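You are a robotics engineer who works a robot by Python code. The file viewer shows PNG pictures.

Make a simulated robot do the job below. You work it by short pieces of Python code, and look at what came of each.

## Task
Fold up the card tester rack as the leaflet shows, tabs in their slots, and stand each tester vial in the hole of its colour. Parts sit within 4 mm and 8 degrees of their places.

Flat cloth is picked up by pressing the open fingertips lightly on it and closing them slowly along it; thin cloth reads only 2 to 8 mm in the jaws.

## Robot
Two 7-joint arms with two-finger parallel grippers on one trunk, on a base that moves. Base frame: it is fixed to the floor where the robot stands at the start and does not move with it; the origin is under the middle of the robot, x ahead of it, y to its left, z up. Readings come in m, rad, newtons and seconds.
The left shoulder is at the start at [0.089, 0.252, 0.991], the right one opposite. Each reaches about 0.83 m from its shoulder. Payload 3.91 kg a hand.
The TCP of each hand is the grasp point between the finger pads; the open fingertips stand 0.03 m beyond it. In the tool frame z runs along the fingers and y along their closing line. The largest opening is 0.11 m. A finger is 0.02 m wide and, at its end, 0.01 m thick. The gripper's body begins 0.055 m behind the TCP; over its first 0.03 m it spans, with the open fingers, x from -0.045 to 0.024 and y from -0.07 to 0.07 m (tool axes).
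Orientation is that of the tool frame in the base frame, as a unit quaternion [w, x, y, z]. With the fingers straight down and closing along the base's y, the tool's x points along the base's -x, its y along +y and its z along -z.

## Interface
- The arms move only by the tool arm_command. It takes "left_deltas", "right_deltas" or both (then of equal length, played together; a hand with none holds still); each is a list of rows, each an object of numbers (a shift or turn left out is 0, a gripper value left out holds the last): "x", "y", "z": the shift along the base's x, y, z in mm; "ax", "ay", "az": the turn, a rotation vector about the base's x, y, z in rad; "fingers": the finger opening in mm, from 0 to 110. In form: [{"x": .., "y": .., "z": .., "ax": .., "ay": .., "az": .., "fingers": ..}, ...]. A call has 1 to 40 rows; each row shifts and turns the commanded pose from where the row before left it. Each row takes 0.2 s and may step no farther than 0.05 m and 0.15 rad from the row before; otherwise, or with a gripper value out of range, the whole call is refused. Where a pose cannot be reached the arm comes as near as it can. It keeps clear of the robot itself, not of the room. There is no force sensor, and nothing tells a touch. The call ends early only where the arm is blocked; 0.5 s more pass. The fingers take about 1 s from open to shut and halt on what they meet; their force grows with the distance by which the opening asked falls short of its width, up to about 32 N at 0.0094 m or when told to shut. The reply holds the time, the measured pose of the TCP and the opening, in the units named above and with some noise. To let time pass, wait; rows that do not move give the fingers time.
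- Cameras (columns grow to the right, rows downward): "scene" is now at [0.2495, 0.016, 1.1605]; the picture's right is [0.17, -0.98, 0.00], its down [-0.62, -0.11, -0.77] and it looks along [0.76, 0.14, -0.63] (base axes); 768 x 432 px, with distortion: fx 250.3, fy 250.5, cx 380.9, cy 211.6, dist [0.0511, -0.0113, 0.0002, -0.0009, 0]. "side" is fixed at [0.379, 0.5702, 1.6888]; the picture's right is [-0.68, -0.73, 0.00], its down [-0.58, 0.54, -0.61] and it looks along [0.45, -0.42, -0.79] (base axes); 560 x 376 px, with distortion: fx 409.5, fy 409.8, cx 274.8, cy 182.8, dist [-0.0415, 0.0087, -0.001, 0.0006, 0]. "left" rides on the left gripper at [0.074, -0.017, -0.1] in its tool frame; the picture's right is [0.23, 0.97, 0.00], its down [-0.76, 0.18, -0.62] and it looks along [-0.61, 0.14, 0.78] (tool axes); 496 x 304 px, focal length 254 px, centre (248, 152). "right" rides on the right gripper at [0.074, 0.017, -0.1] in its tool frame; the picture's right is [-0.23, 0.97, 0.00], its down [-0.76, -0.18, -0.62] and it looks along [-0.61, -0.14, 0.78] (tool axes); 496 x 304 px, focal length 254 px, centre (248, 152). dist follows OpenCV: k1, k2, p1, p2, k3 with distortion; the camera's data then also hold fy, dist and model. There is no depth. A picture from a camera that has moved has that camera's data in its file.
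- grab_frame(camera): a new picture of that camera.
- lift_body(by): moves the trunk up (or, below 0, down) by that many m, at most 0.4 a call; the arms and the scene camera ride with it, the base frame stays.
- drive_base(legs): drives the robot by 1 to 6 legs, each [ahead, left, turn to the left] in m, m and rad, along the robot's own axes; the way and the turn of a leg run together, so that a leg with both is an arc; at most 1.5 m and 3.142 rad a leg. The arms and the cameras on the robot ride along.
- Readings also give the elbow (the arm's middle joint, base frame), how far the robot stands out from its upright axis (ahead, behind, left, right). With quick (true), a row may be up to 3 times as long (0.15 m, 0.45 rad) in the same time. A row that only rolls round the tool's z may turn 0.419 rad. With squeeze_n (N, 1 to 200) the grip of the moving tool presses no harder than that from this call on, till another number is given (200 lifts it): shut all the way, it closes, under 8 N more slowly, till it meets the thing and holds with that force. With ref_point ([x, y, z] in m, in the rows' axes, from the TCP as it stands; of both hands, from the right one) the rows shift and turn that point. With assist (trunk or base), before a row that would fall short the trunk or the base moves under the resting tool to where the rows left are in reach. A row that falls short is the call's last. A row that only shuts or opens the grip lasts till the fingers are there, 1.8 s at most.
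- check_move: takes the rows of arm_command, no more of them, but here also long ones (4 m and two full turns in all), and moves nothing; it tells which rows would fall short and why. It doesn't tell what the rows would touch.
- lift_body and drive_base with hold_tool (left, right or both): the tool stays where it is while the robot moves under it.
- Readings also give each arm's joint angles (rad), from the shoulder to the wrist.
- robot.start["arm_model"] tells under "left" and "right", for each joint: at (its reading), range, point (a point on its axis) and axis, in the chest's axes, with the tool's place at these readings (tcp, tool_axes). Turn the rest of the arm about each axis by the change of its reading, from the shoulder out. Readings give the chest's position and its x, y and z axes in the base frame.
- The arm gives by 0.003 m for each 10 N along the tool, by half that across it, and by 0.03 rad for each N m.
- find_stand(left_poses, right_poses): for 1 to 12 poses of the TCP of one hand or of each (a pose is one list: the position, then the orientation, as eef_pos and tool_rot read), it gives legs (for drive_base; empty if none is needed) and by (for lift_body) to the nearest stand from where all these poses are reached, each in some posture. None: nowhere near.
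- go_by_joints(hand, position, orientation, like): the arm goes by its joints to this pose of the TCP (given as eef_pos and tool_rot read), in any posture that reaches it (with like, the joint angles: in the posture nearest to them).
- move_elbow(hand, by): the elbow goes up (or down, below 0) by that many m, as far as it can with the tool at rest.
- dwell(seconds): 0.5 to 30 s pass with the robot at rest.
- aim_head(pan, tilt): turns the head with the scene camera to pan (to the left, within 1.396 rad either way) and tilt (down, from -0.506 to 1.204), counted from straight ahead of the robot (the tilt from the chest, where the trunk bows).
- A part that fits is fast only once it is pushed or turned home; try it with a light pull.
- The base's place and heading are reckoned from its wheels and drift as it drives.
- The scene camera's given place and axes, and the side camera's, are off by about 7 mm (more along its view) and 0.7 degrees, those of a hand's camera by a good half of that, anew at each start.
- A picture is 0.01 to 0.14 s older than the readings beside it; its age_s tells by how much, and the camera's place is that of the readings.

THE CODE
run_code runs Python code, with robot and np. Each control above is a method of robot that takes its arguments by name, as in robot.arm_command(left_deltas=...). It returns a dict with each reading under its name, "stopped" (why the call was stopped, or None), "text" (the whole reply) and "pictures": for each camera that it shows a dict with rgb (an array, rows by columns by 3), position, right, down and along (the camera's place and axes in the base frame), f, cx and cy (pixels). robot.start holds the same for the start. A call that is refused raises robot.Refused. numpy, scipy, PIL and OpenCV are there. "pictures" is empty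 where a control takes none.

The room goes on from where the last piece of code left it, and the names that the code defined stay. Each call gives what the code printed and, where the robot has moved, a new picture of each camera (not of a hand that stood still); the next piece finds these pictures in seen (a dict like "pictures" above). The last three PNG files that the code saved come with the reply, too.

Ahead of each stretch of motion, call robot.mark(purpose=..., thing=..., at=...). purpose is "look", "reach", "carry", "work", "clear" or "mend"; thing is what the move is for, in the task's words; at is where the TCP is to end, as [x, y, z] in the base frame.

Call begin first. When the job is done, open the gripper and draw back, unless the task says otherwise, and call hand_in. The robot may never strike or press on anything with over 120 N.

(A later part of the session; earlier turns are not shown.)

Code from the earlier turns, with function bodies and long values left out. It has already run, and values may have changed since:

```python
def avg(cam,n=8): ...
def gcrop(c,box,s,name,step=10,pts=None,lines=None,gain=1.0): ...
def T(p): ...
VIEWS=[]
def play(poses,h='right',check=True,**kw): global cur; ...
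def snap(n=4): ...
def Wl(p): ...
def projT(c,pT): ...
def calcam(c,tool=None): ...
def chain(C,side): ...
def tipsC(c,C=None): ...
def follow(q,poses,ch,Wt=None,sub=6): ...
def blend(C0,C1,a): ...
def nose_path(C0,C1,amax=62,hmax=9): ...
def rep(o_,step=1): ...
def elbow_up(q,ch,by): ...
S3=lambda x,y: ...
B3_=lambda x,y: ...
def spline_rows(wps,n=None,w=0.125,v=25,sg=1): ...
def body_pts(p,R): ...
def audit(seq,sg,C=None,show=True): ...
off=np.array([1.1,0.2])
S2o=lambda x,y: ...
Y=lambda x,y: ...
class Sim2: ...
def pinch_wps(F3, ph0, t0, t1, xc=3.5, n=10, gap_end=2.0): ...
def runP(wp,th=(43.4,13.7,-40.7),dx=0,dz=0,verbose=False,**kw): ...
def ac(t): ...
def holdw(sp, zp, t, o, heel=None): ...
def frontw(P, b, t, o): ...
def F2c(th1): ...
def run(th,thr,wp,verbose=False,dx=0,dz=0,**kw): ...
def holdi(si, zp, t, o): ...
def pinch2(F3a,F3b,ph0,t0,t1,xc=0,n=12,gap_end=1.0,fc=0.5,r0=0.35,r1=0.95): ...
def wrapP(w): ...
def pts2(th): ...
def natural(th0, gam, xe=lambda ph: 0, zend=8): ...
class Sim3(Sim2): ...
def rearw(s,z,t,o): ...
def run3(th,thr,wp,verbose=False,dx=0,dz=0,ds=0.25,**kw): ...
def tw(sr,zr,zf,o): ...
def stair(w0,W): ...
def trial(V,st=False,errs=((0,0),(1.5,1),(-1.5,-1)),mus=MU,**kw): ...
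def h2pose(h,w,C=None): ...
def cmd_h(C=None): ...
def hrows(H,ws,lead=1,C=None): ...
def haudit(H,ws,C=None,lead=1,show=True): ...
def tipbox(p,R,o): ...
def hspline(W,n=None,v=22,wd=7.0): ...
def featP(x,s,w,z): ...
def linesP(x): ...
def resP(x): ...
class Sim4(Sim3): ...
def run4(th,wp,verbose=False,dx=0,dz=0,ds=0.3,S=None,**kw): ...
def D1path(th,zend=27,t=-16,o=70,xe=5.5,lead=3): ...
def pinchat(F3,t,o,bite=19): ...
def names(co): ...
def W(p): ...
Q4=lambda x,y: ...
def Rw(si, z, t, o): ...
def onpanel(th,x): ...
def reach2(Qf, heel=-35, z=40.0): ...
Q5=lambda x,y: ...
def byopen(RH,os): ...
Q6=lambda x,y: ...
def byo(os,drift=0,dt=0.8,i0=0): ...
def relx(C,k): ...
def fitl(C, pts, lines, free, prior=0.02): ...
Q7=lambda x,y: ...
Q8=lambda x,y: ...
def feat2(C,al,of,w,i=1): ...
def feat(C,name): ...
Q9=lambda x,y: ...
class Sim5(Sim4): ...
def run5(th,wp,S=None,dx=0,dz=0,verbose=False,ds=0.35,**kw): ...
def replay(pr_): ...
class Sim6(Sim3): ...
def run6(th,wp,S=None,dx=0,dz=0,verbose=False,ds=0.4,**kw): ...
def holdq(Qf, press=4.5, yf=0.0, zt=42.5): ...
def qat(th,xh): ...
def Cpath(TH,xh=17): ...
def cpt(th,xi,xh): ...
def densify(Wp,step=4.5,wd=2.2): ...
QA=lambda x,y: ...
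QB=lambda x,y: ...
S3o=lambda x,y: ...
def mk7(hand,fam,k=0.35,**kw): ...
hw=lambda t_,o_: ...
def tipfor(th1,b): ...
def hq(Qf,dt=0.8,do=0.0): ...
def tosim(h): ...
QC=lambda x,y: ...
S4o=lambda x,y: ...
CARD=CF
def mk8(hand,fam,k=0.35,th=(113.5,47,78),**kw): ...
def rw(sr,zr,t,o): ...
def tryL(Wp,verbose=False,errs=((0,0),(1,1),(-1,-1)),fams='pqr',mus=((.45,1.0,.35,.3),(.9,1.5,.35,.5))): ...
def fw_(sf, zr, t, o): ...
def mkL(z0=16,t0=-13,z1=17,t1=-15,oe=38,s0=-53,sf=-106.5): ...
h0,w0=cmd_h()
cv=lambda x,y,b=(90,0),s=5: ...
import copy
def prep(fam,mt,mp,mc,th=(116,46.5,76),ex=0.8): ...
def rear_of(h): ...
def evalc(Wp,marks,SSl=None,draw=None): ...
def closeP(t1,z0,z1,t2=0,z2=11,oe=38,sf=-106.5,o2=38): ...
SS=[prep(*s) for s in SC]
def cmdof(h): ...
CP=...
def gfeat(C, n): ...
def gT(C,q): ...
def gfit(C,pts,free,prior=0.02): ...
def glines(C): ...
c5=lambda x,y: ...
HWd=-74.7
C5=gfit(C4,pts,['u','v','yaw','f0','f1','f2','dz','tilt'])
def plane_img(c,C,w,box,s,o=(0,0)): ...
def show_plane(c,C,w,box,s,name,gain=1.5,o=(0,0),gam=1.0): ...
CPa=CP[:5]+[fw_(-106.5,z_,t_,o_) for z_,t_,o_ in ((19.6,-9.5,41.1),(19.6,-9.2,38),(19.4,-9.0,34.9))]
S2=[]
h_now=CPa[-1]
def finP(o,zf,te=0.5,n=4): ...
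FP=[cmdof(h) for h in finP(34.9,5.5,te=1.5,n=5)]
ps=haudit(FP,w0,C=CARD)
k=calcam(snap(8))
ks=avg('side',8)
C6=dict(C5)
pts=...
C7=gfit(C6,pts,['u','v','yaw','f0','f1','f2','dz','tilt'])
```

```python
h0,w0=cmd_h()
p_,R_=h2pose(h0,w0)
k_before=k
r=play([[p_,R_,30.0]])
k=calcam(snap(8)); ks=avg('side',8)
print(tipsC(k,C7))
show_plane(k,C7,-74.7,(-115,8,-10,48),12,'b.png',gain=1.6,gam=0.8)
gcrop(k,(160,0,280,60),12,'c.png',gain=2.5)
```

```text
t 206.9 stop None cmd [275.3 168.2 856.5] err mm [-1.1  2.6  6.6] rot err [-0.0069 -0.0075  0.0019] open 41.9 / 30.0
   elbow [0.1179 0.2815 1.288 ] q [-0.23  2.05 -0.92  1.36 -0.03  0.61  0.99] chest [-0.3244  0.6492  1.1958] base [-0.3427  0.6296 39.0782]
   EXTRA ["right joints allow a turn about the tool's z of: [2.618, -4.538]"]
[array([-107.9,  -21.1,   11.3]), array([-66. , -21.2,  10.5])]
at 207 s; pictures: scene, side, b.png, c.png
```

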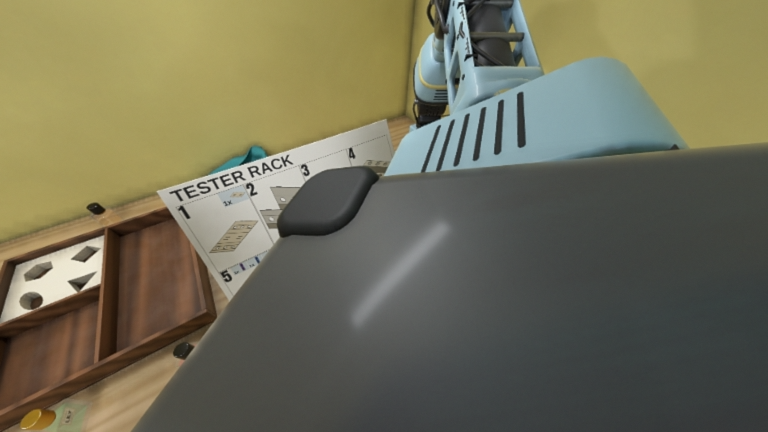

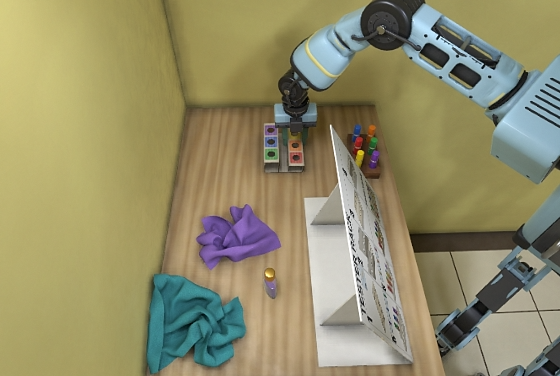

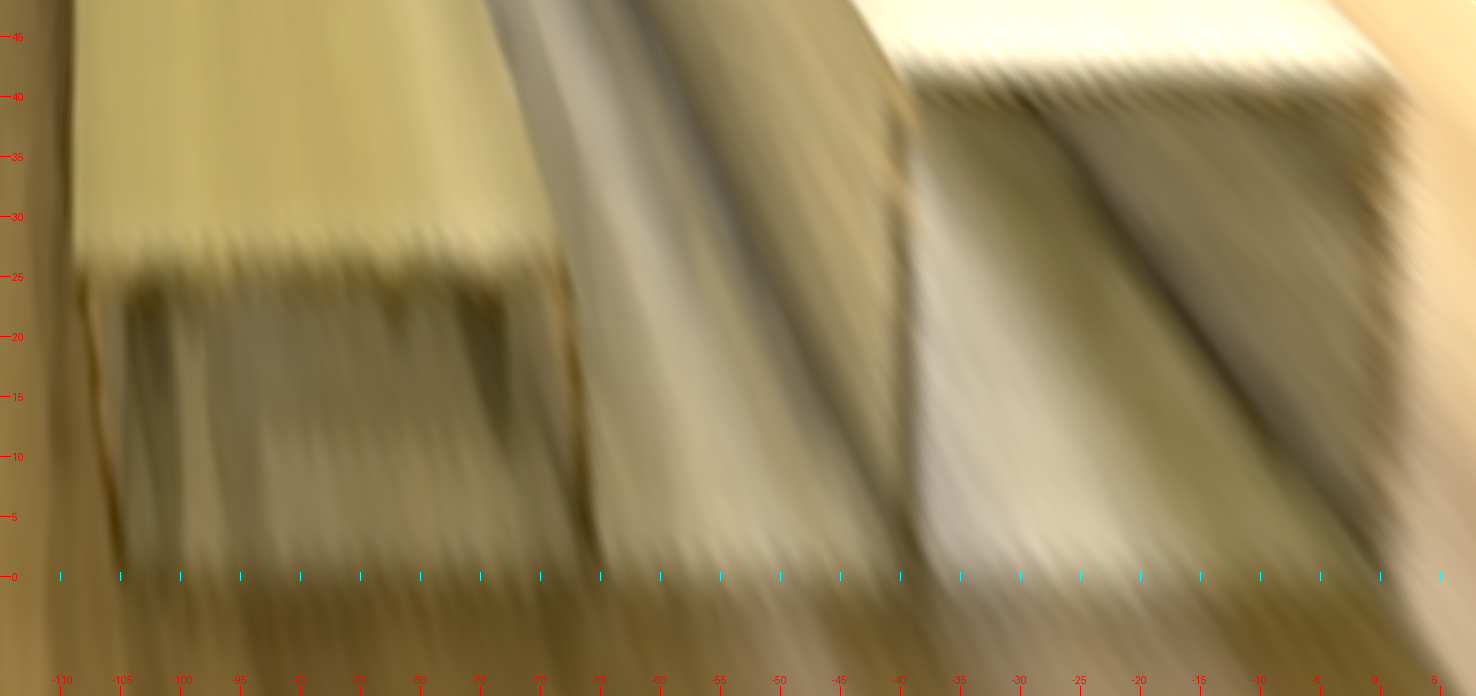

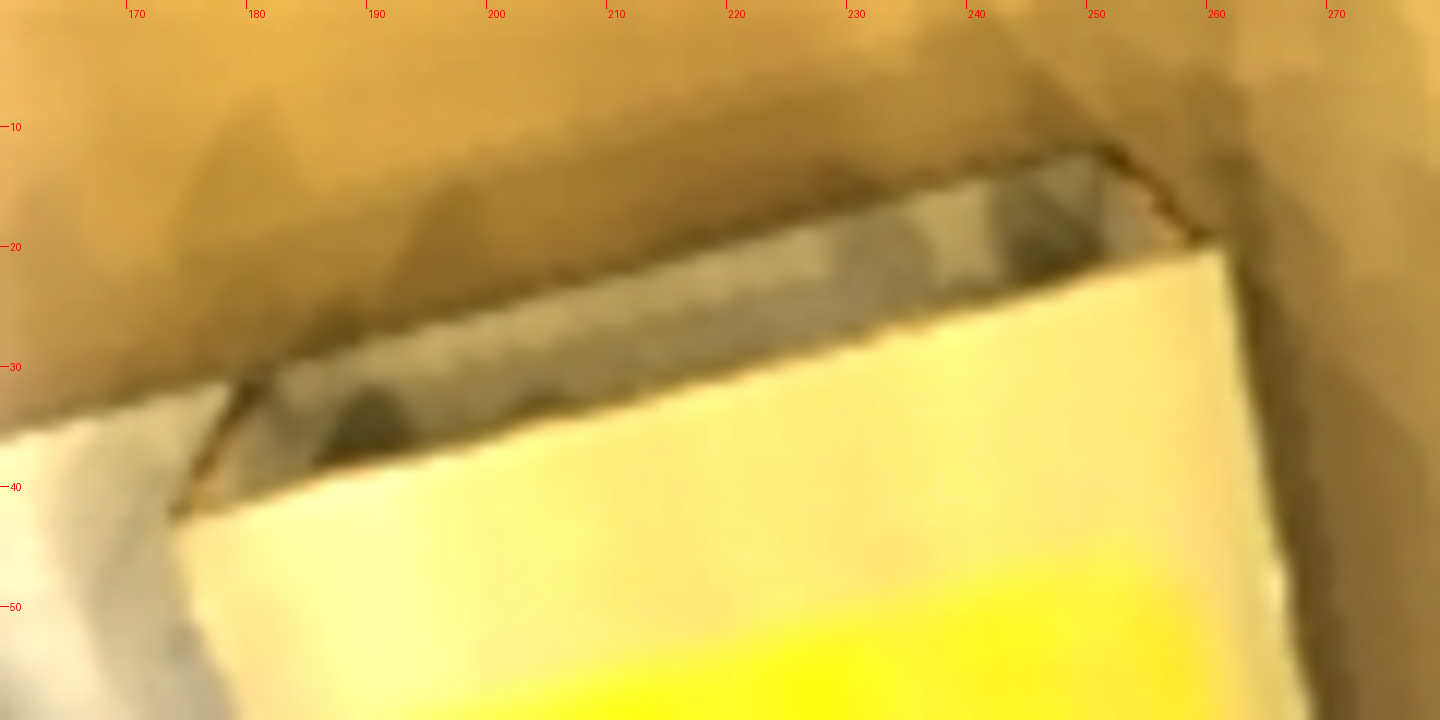

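```python
k=calcam(snap(16))
pm,Rm=k['tool'] if isinstance(k['tool'],(tuple,list)) else (None,None)
print(type(k['tool']), k['open'])
def padlines(k,o):
    p,R=k['tool']; L=[]
    for sg in (1,-1):
        for x in (-10,10):
            L.append(p+np.array([[x,sg*o/2,30],[x,sg*o/2,-50]])@R.T/1000)
        L.append(p+np.array([[-10,sg*o/2,30],[10,sg*o/2,30]])@R.T/1000)
    return L
try:
    PL=[projT(k,l) for l in padlines(k,41.9)]
    gcrop(k,(250,80,330,200),9,'a.png',gain=2.0,lines=PL); gcrop(k,(165,100,245,215),9,'b.png',gain=2.0,lines=PL)
except Exception as e: print(e)
gcrop(k,(250,80,330,200),9,'c.png',gain=2.0)
```

```text
<class 'tuple'> 0.0419
at 207 s; pictures: a.png, b.png, c.png
```

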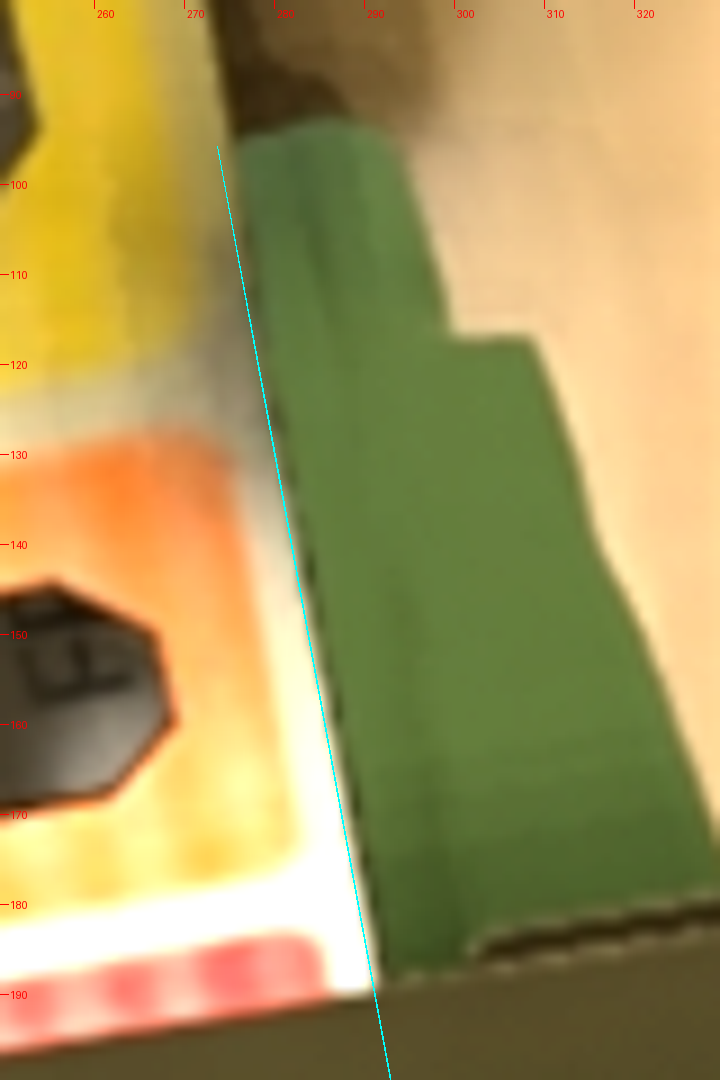

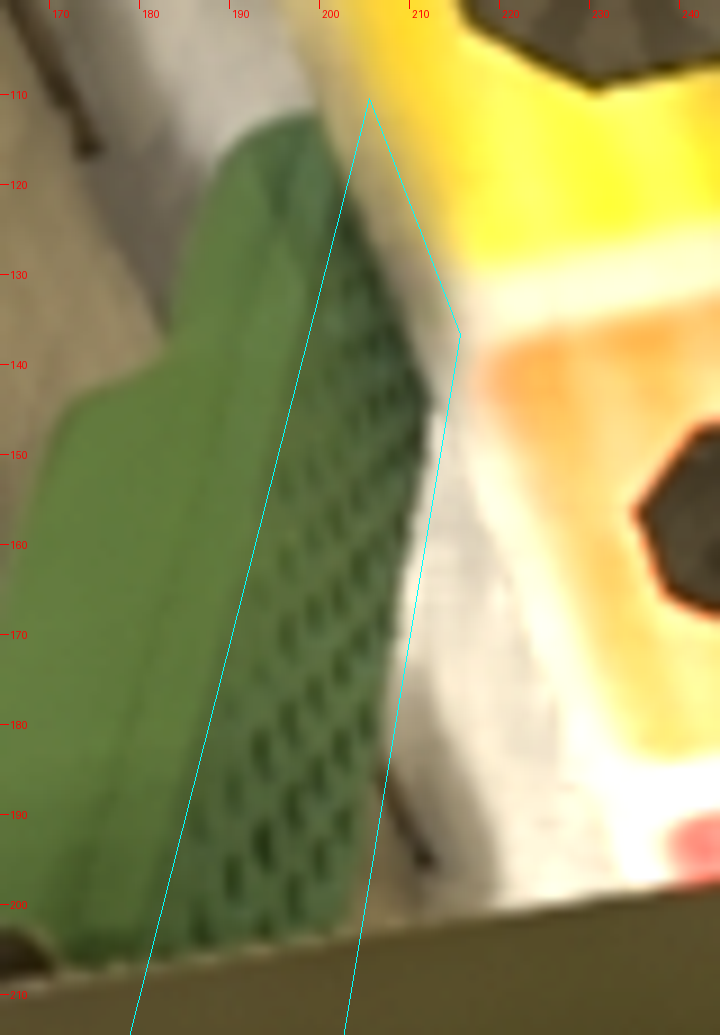

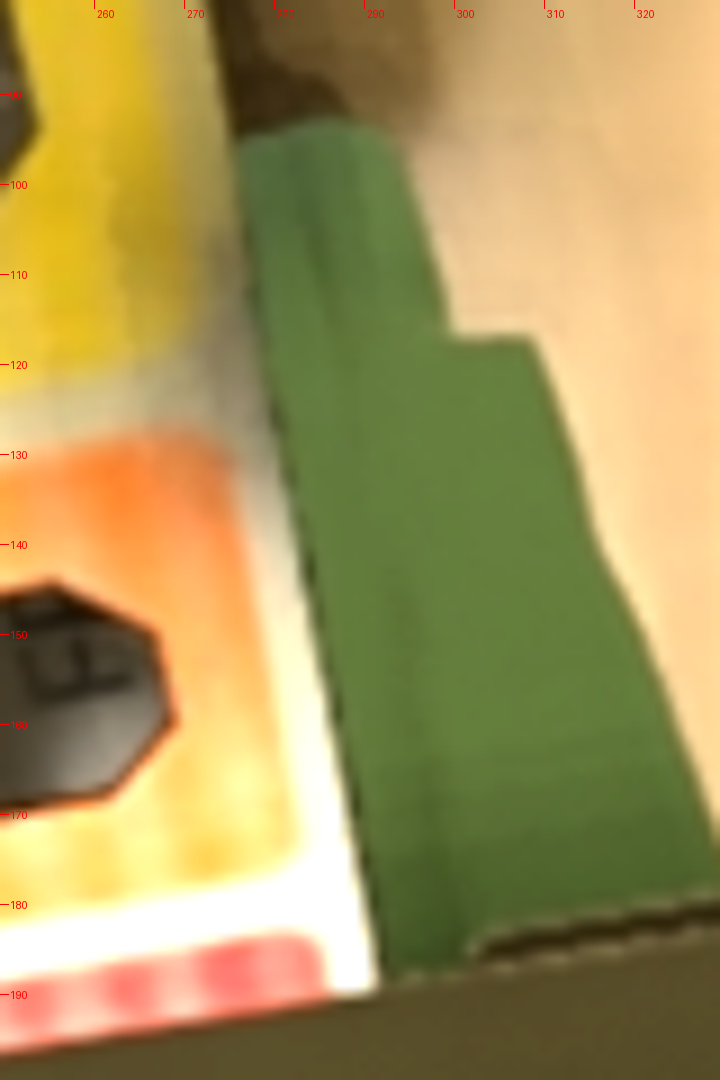

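```python
h0,w0=cmd_h(); print(np.round(h0,1))
def hp(z,o,dx=0): 
    p,R=h2pose([h0[0]+dx,z,h0[2],0],w0); return [p,R,o]
ps=[hp(h0[1]-0.3,40.8),hp(2.3,None),hp(-0.3,None),hp(-0.4,30.0),hp(1.5,None,0.6)]
r=play(ps)
k=calcam(snap(8)); ks=avg('side',8)
print(tipsC(k,C7))
C7f=dict(C7); C7f.update(dz=0,tilt=0)
gcrop(k,(30,0,330,220),5,'a.png',gain=1.5)
show_plane(k,C7,-74.7,(-115,8,-10,48),12,'b.png',gain=1.6,gam=0.8)
gcrop(k,(160,0,280,60),12,'c.png',gain=2.5)
```

```text
[-88.6   4.3   1.5  30. ]
t 208.4 stop None cmd [275.9 168.2 853.7] err mm [-0.   3.3  3.6] rot err [-0.0076 -0.0056 -0.0006] open 41.0 / 30.0
   elbow [0.1168 0.2823 1.2859] q [-0.25  2.04 -0.9   1.35 -0.04  0.61  1.  ] chest [-0.3215  0.6481  1.1974] base [-0.3426  0.6295 39.0782]
   EXTRA ["right joints allow a turn about the tool's z of: [2.618, -4.538]"]
[array([-105.8,  -20.4,    5.5]), array([-64.8, -20.6,   4.7])]
at 208 s; pictures: scene, right, side, a.png, b.png, c.png
```

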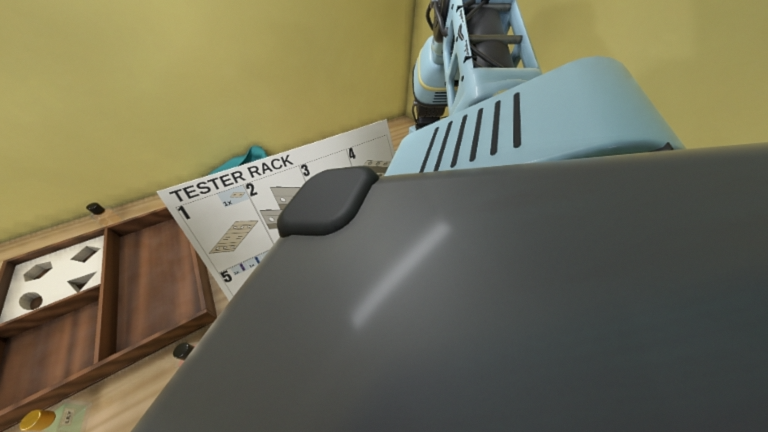

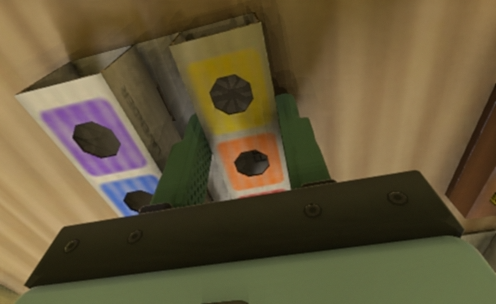

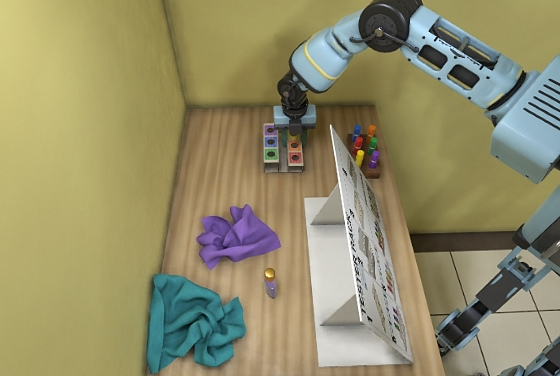

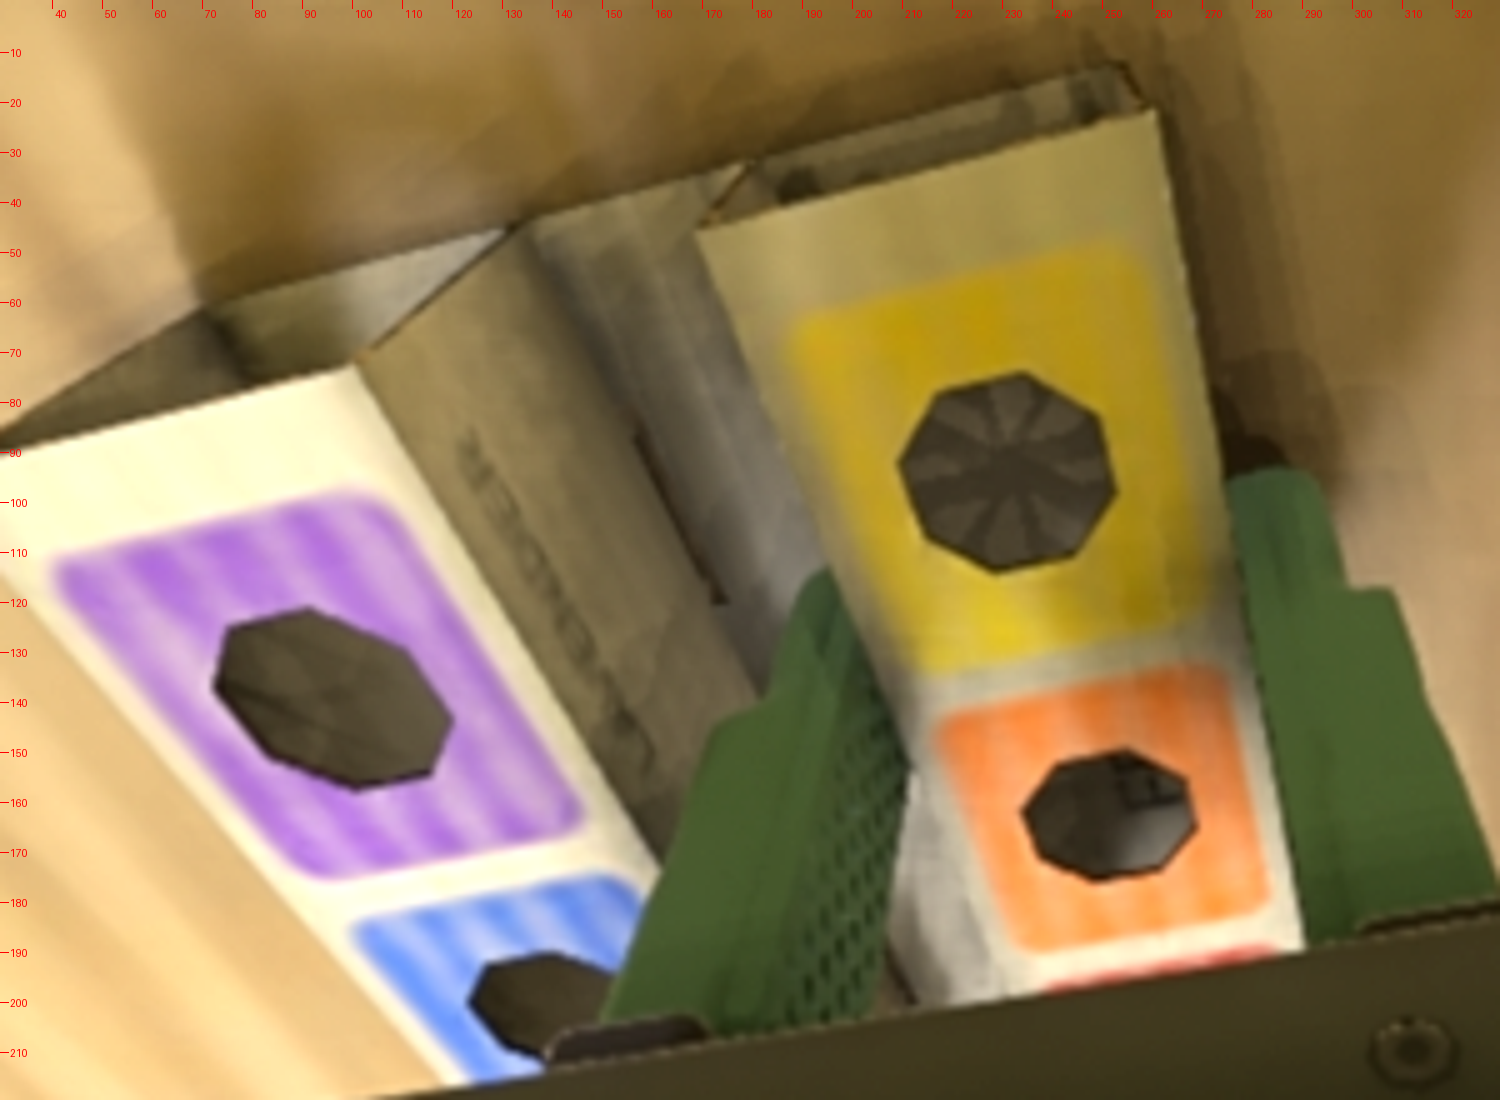

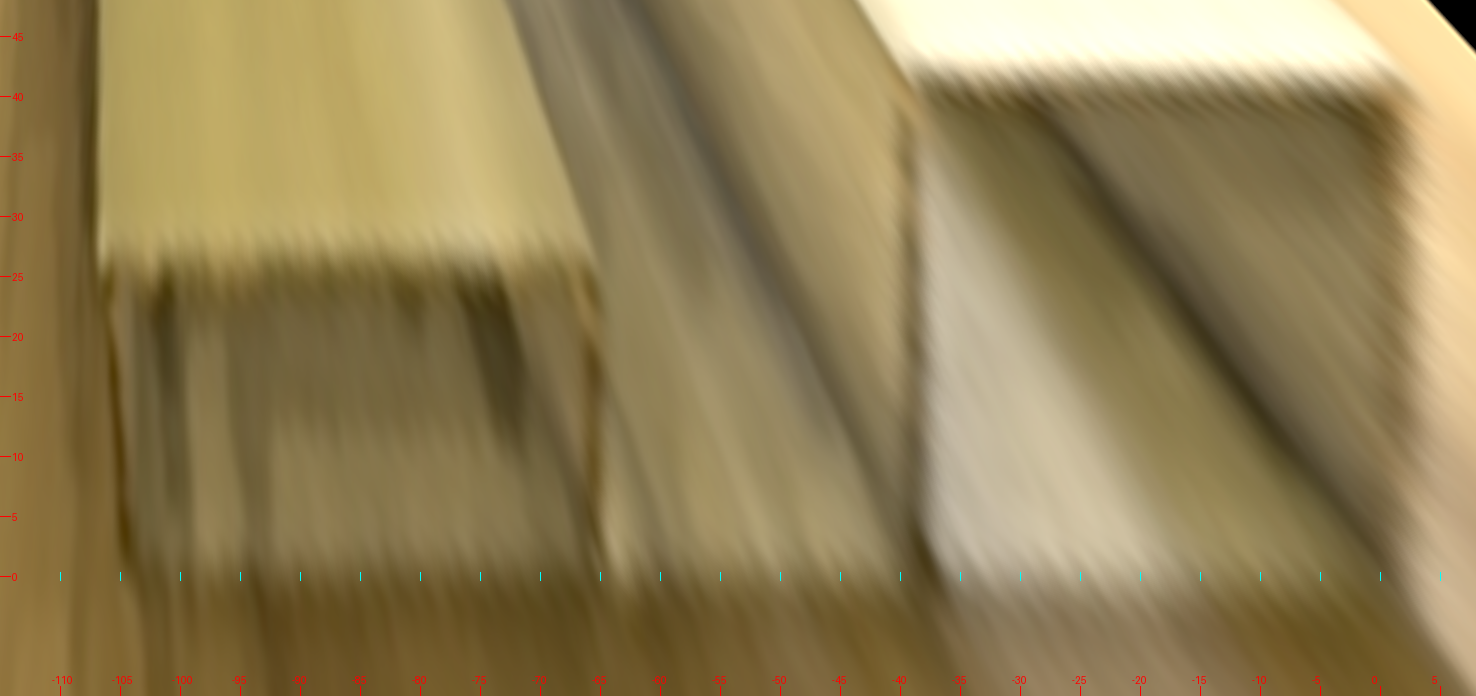

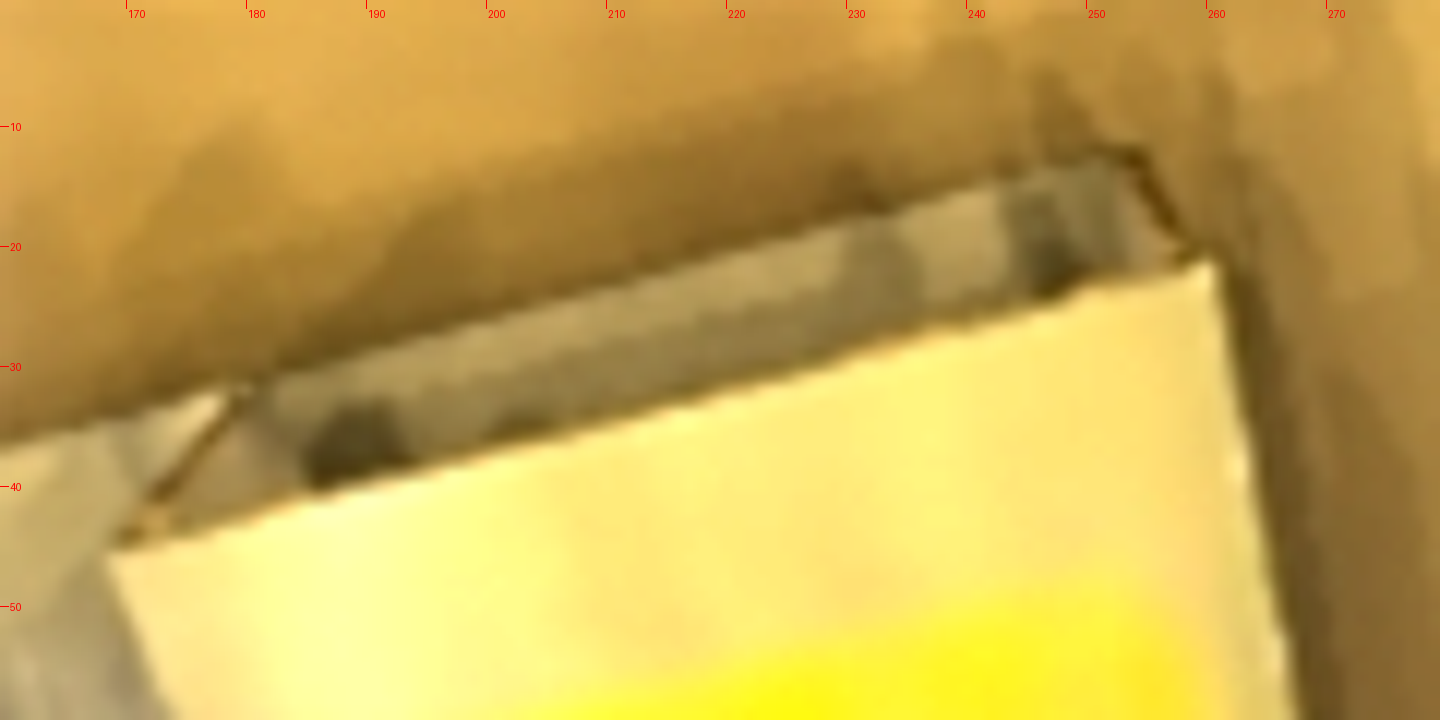

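```python
h0,w0=cmd_h(); print(np.round(h0,1))
def hp(z,o,dx=0,dt=0): 
    p,R=h2pose([h0[0]+dx,z,h0[2]+dt,0],w0); return [p,R,o]
ps=[hp(-1.0,None,0,.3),hp(-3.5,None,0,.6),hp(-3.6,None,0,.6),hp(0.5,None,0,.2),hp(3.8,None,0,0),hp(3.9,47.5)]
robot.mark(purpose='work',thing='front flap of the card rack: press the tabs home and let go',at=Wl(ps[-1][0]))
r=play(ps)
k=calcam(snap(8)); ks=avg('side',8)
print(tipsC(k,C7))
gcrop(k,(30,0,330,220),5,'a.png',gain=1.5)
show_plane(k,C7,-74.7,(-115,8,-10,48),12,'b.png',gain=1.6,gam=0.8)
show_plane(ks,C7f,74.7,(-115,8,-10,48),12,'c.png',gain=1.2,o=off,gam=0.8)
```

```text
[-88.    1.5   1.5  30. ]
t 209.9 stop None cmd [275.9 168.2 856.1] err mm [ 1.2  3.4 -0.2] rot err [-0.0015  0.001  -0.    ] open 47.7 / 47.5
   elbow [0.1163 0.2838 1.2832] q [-0.25  2.04 -0.89  1.34 -0.04  0.62  1.  ] chest [-0.3216  0.6469  1.1968] base [-0.3426  0.6295 39.0782]
   EXTRA ["right joints allow a turn about the tool's z of: [2.618, -4.538]"]
[array([-108.1,  -20.1,    4.4]), array([-60.4, -20.3,   3.1])]
at 210 s; pictures: scene, right, side, a.png, b.png, c.png
```

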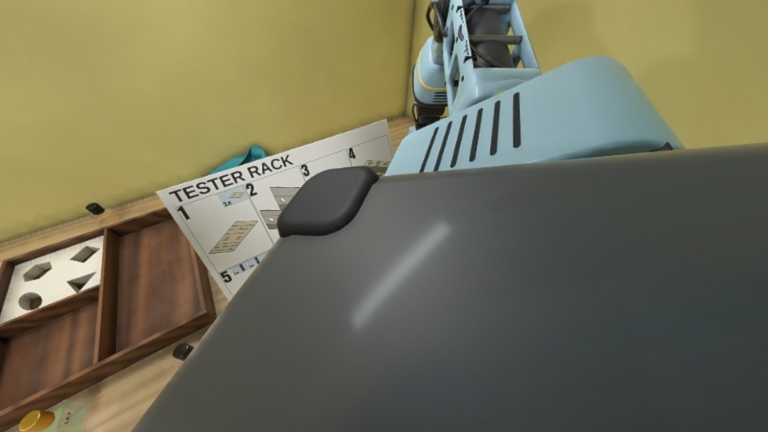

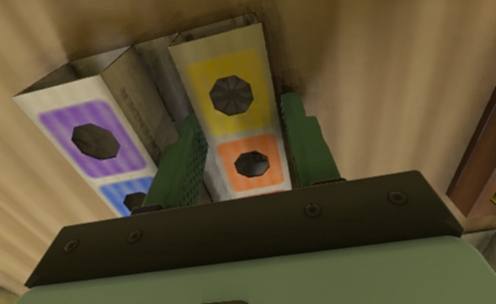

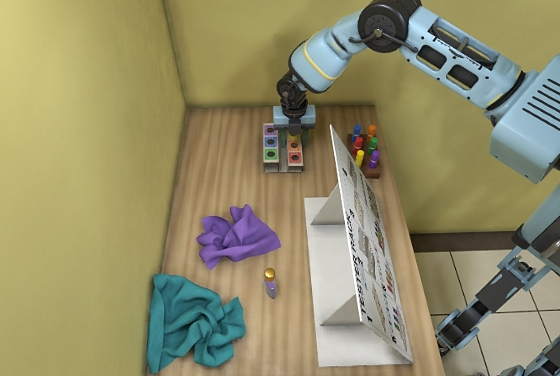

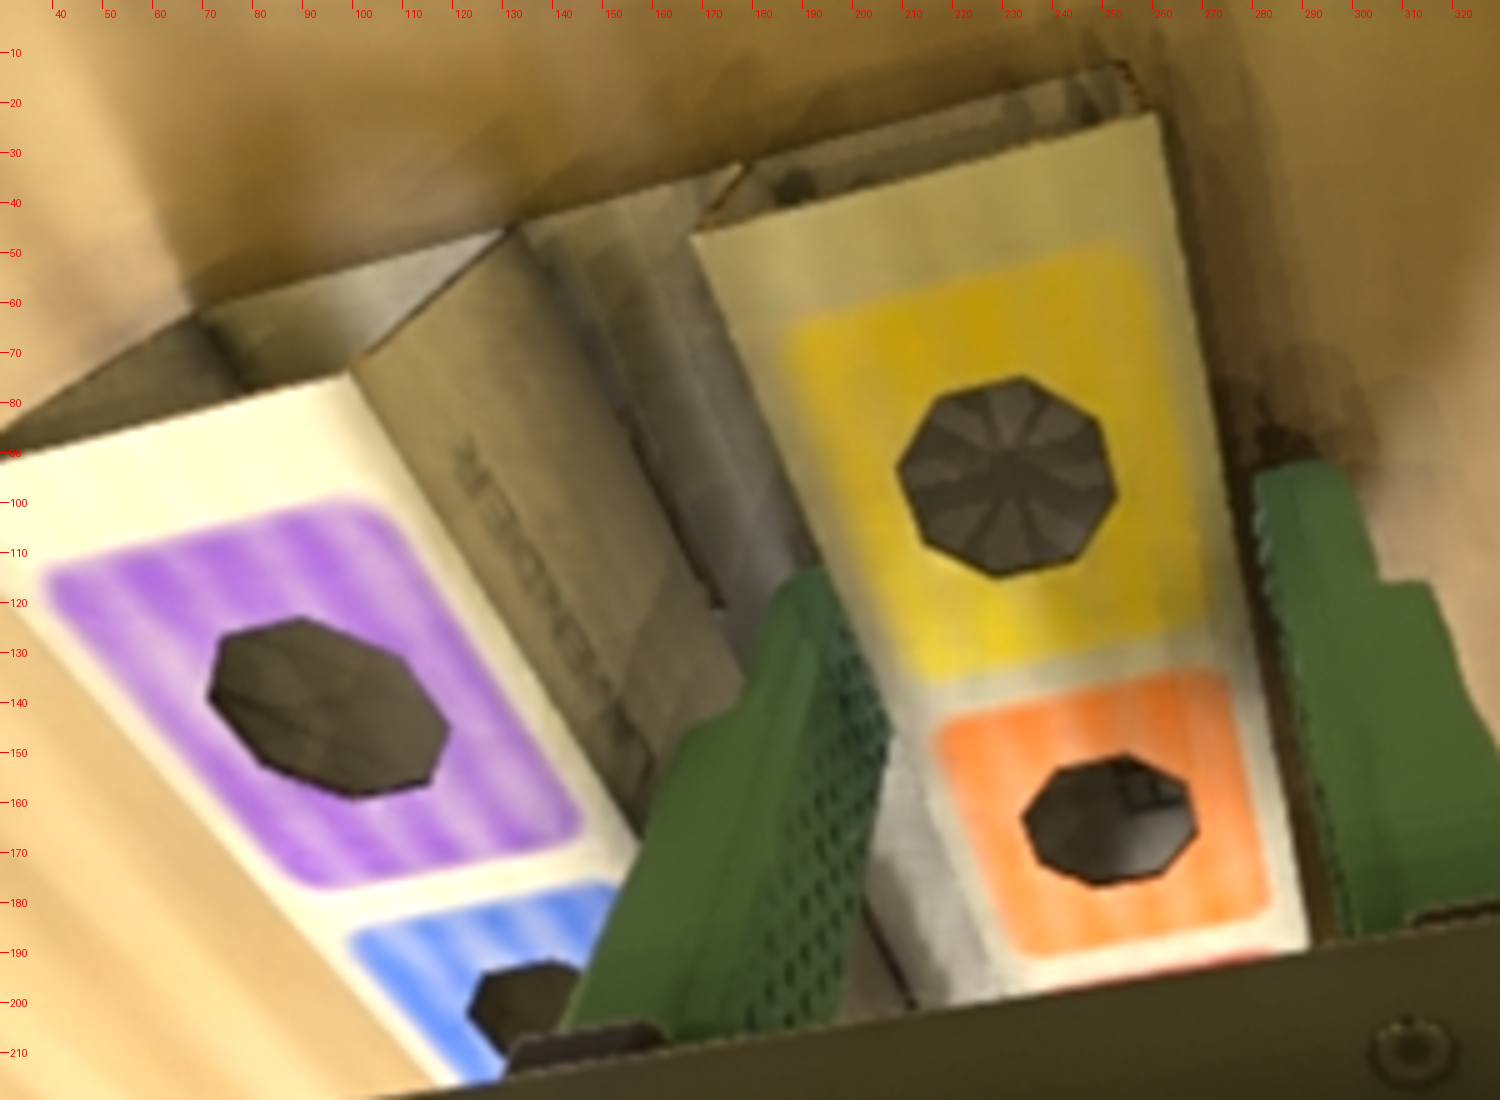

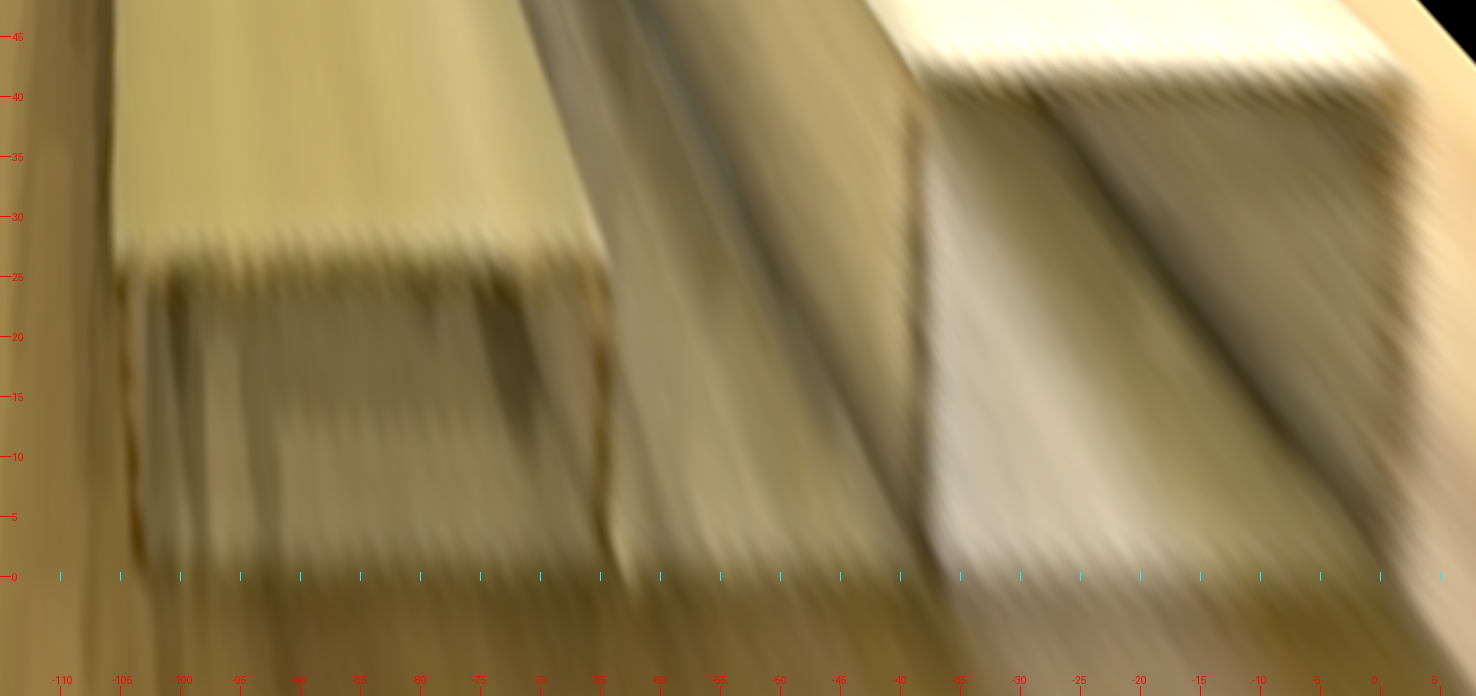

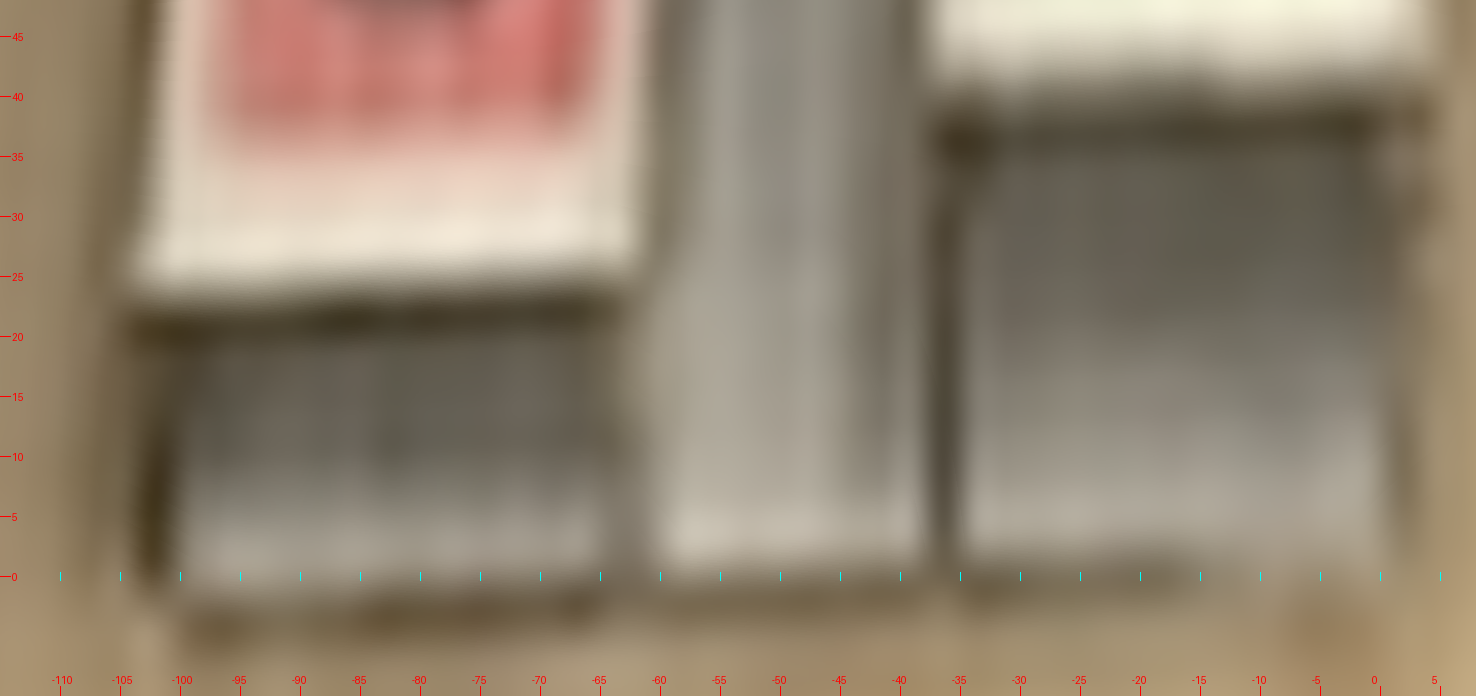

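```python
VT={'yellow':(108,266),'red':(104,219),'blue':(101,171),'purple':(68,271),'green':(65,222),'orange':(61,173)}
vis=[]
for i,c in enumerate(VIEWS):
    try:
        cc=calcam(c); P=np.array([[u/1000,v/1000,0.895] for u,v in VT.values()]); d=(W(P[0])-cc['position'])@cc['along']
        px=projT(cc,P); ok=(px[:,0]>5)&(px[:,0]<490)&(px[:,1]>5)&(px[:,1]<215-(px[:,0]*0.09))
        if ok.sum()>=2 and d>0: vis.append(i); print(i,ok.astype(int),np.round(T(cc['position'])*1000))
    except Exception as e: print(i,e)
```

```text
0 [1 1 0 1 0 0] [ 308.   83. 1167.]
62 [1 1 1 1 1 1] [282. 106. 973.]
63 [0 1 1 0 0 0] [ 176.  105. 1009.]
66 [1 1 1 1 1 1] [ 310.  108. 1007.]
67 [0 1 1 0 0 0] [ 147.  108. 1030.]
69 [1 1 1 1 1 0] [ 218.  110. 1017.]
70 [1 1 0 0 0 0] [ 268.  110. 1021.]
72 [0 1 1 0 0 0] [ 196.  112. 1017.]
74 [1 1 0 0 0 0] [ 301.  101. 1015.]
76 [0 1 1 0 0 0] [ 149.  101. 1026.]
at 210 s; pictures: none, as the robot has not moved
```

```python
def vlines(c,VT,zt=0.895,zb=0.84,r=9):
    L=[];th=np.radians(np.arange(0,361,15))
    for u,v in VT.values():
        L.append(projT(c,np.stack([(u+r*np.cos(th))/1000,(v+r*np.sin(th))/1000,0*th+zt],1))); L.append(projT(c,[[u/1000,v/1000,zt],[u/1000,v/1000,zb]]))
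    return L
ims=[]
for i,nm in zip((62,66,69),'abc'):
    cc=calcam(VIEWS[i]); gcrop(cc,(296,40,496,220),6,nm+'.png',gain=1.4,lines=vlines(cc,VT))
```

```text
at 210 s; pictures: a.png, b.png, c.png
```

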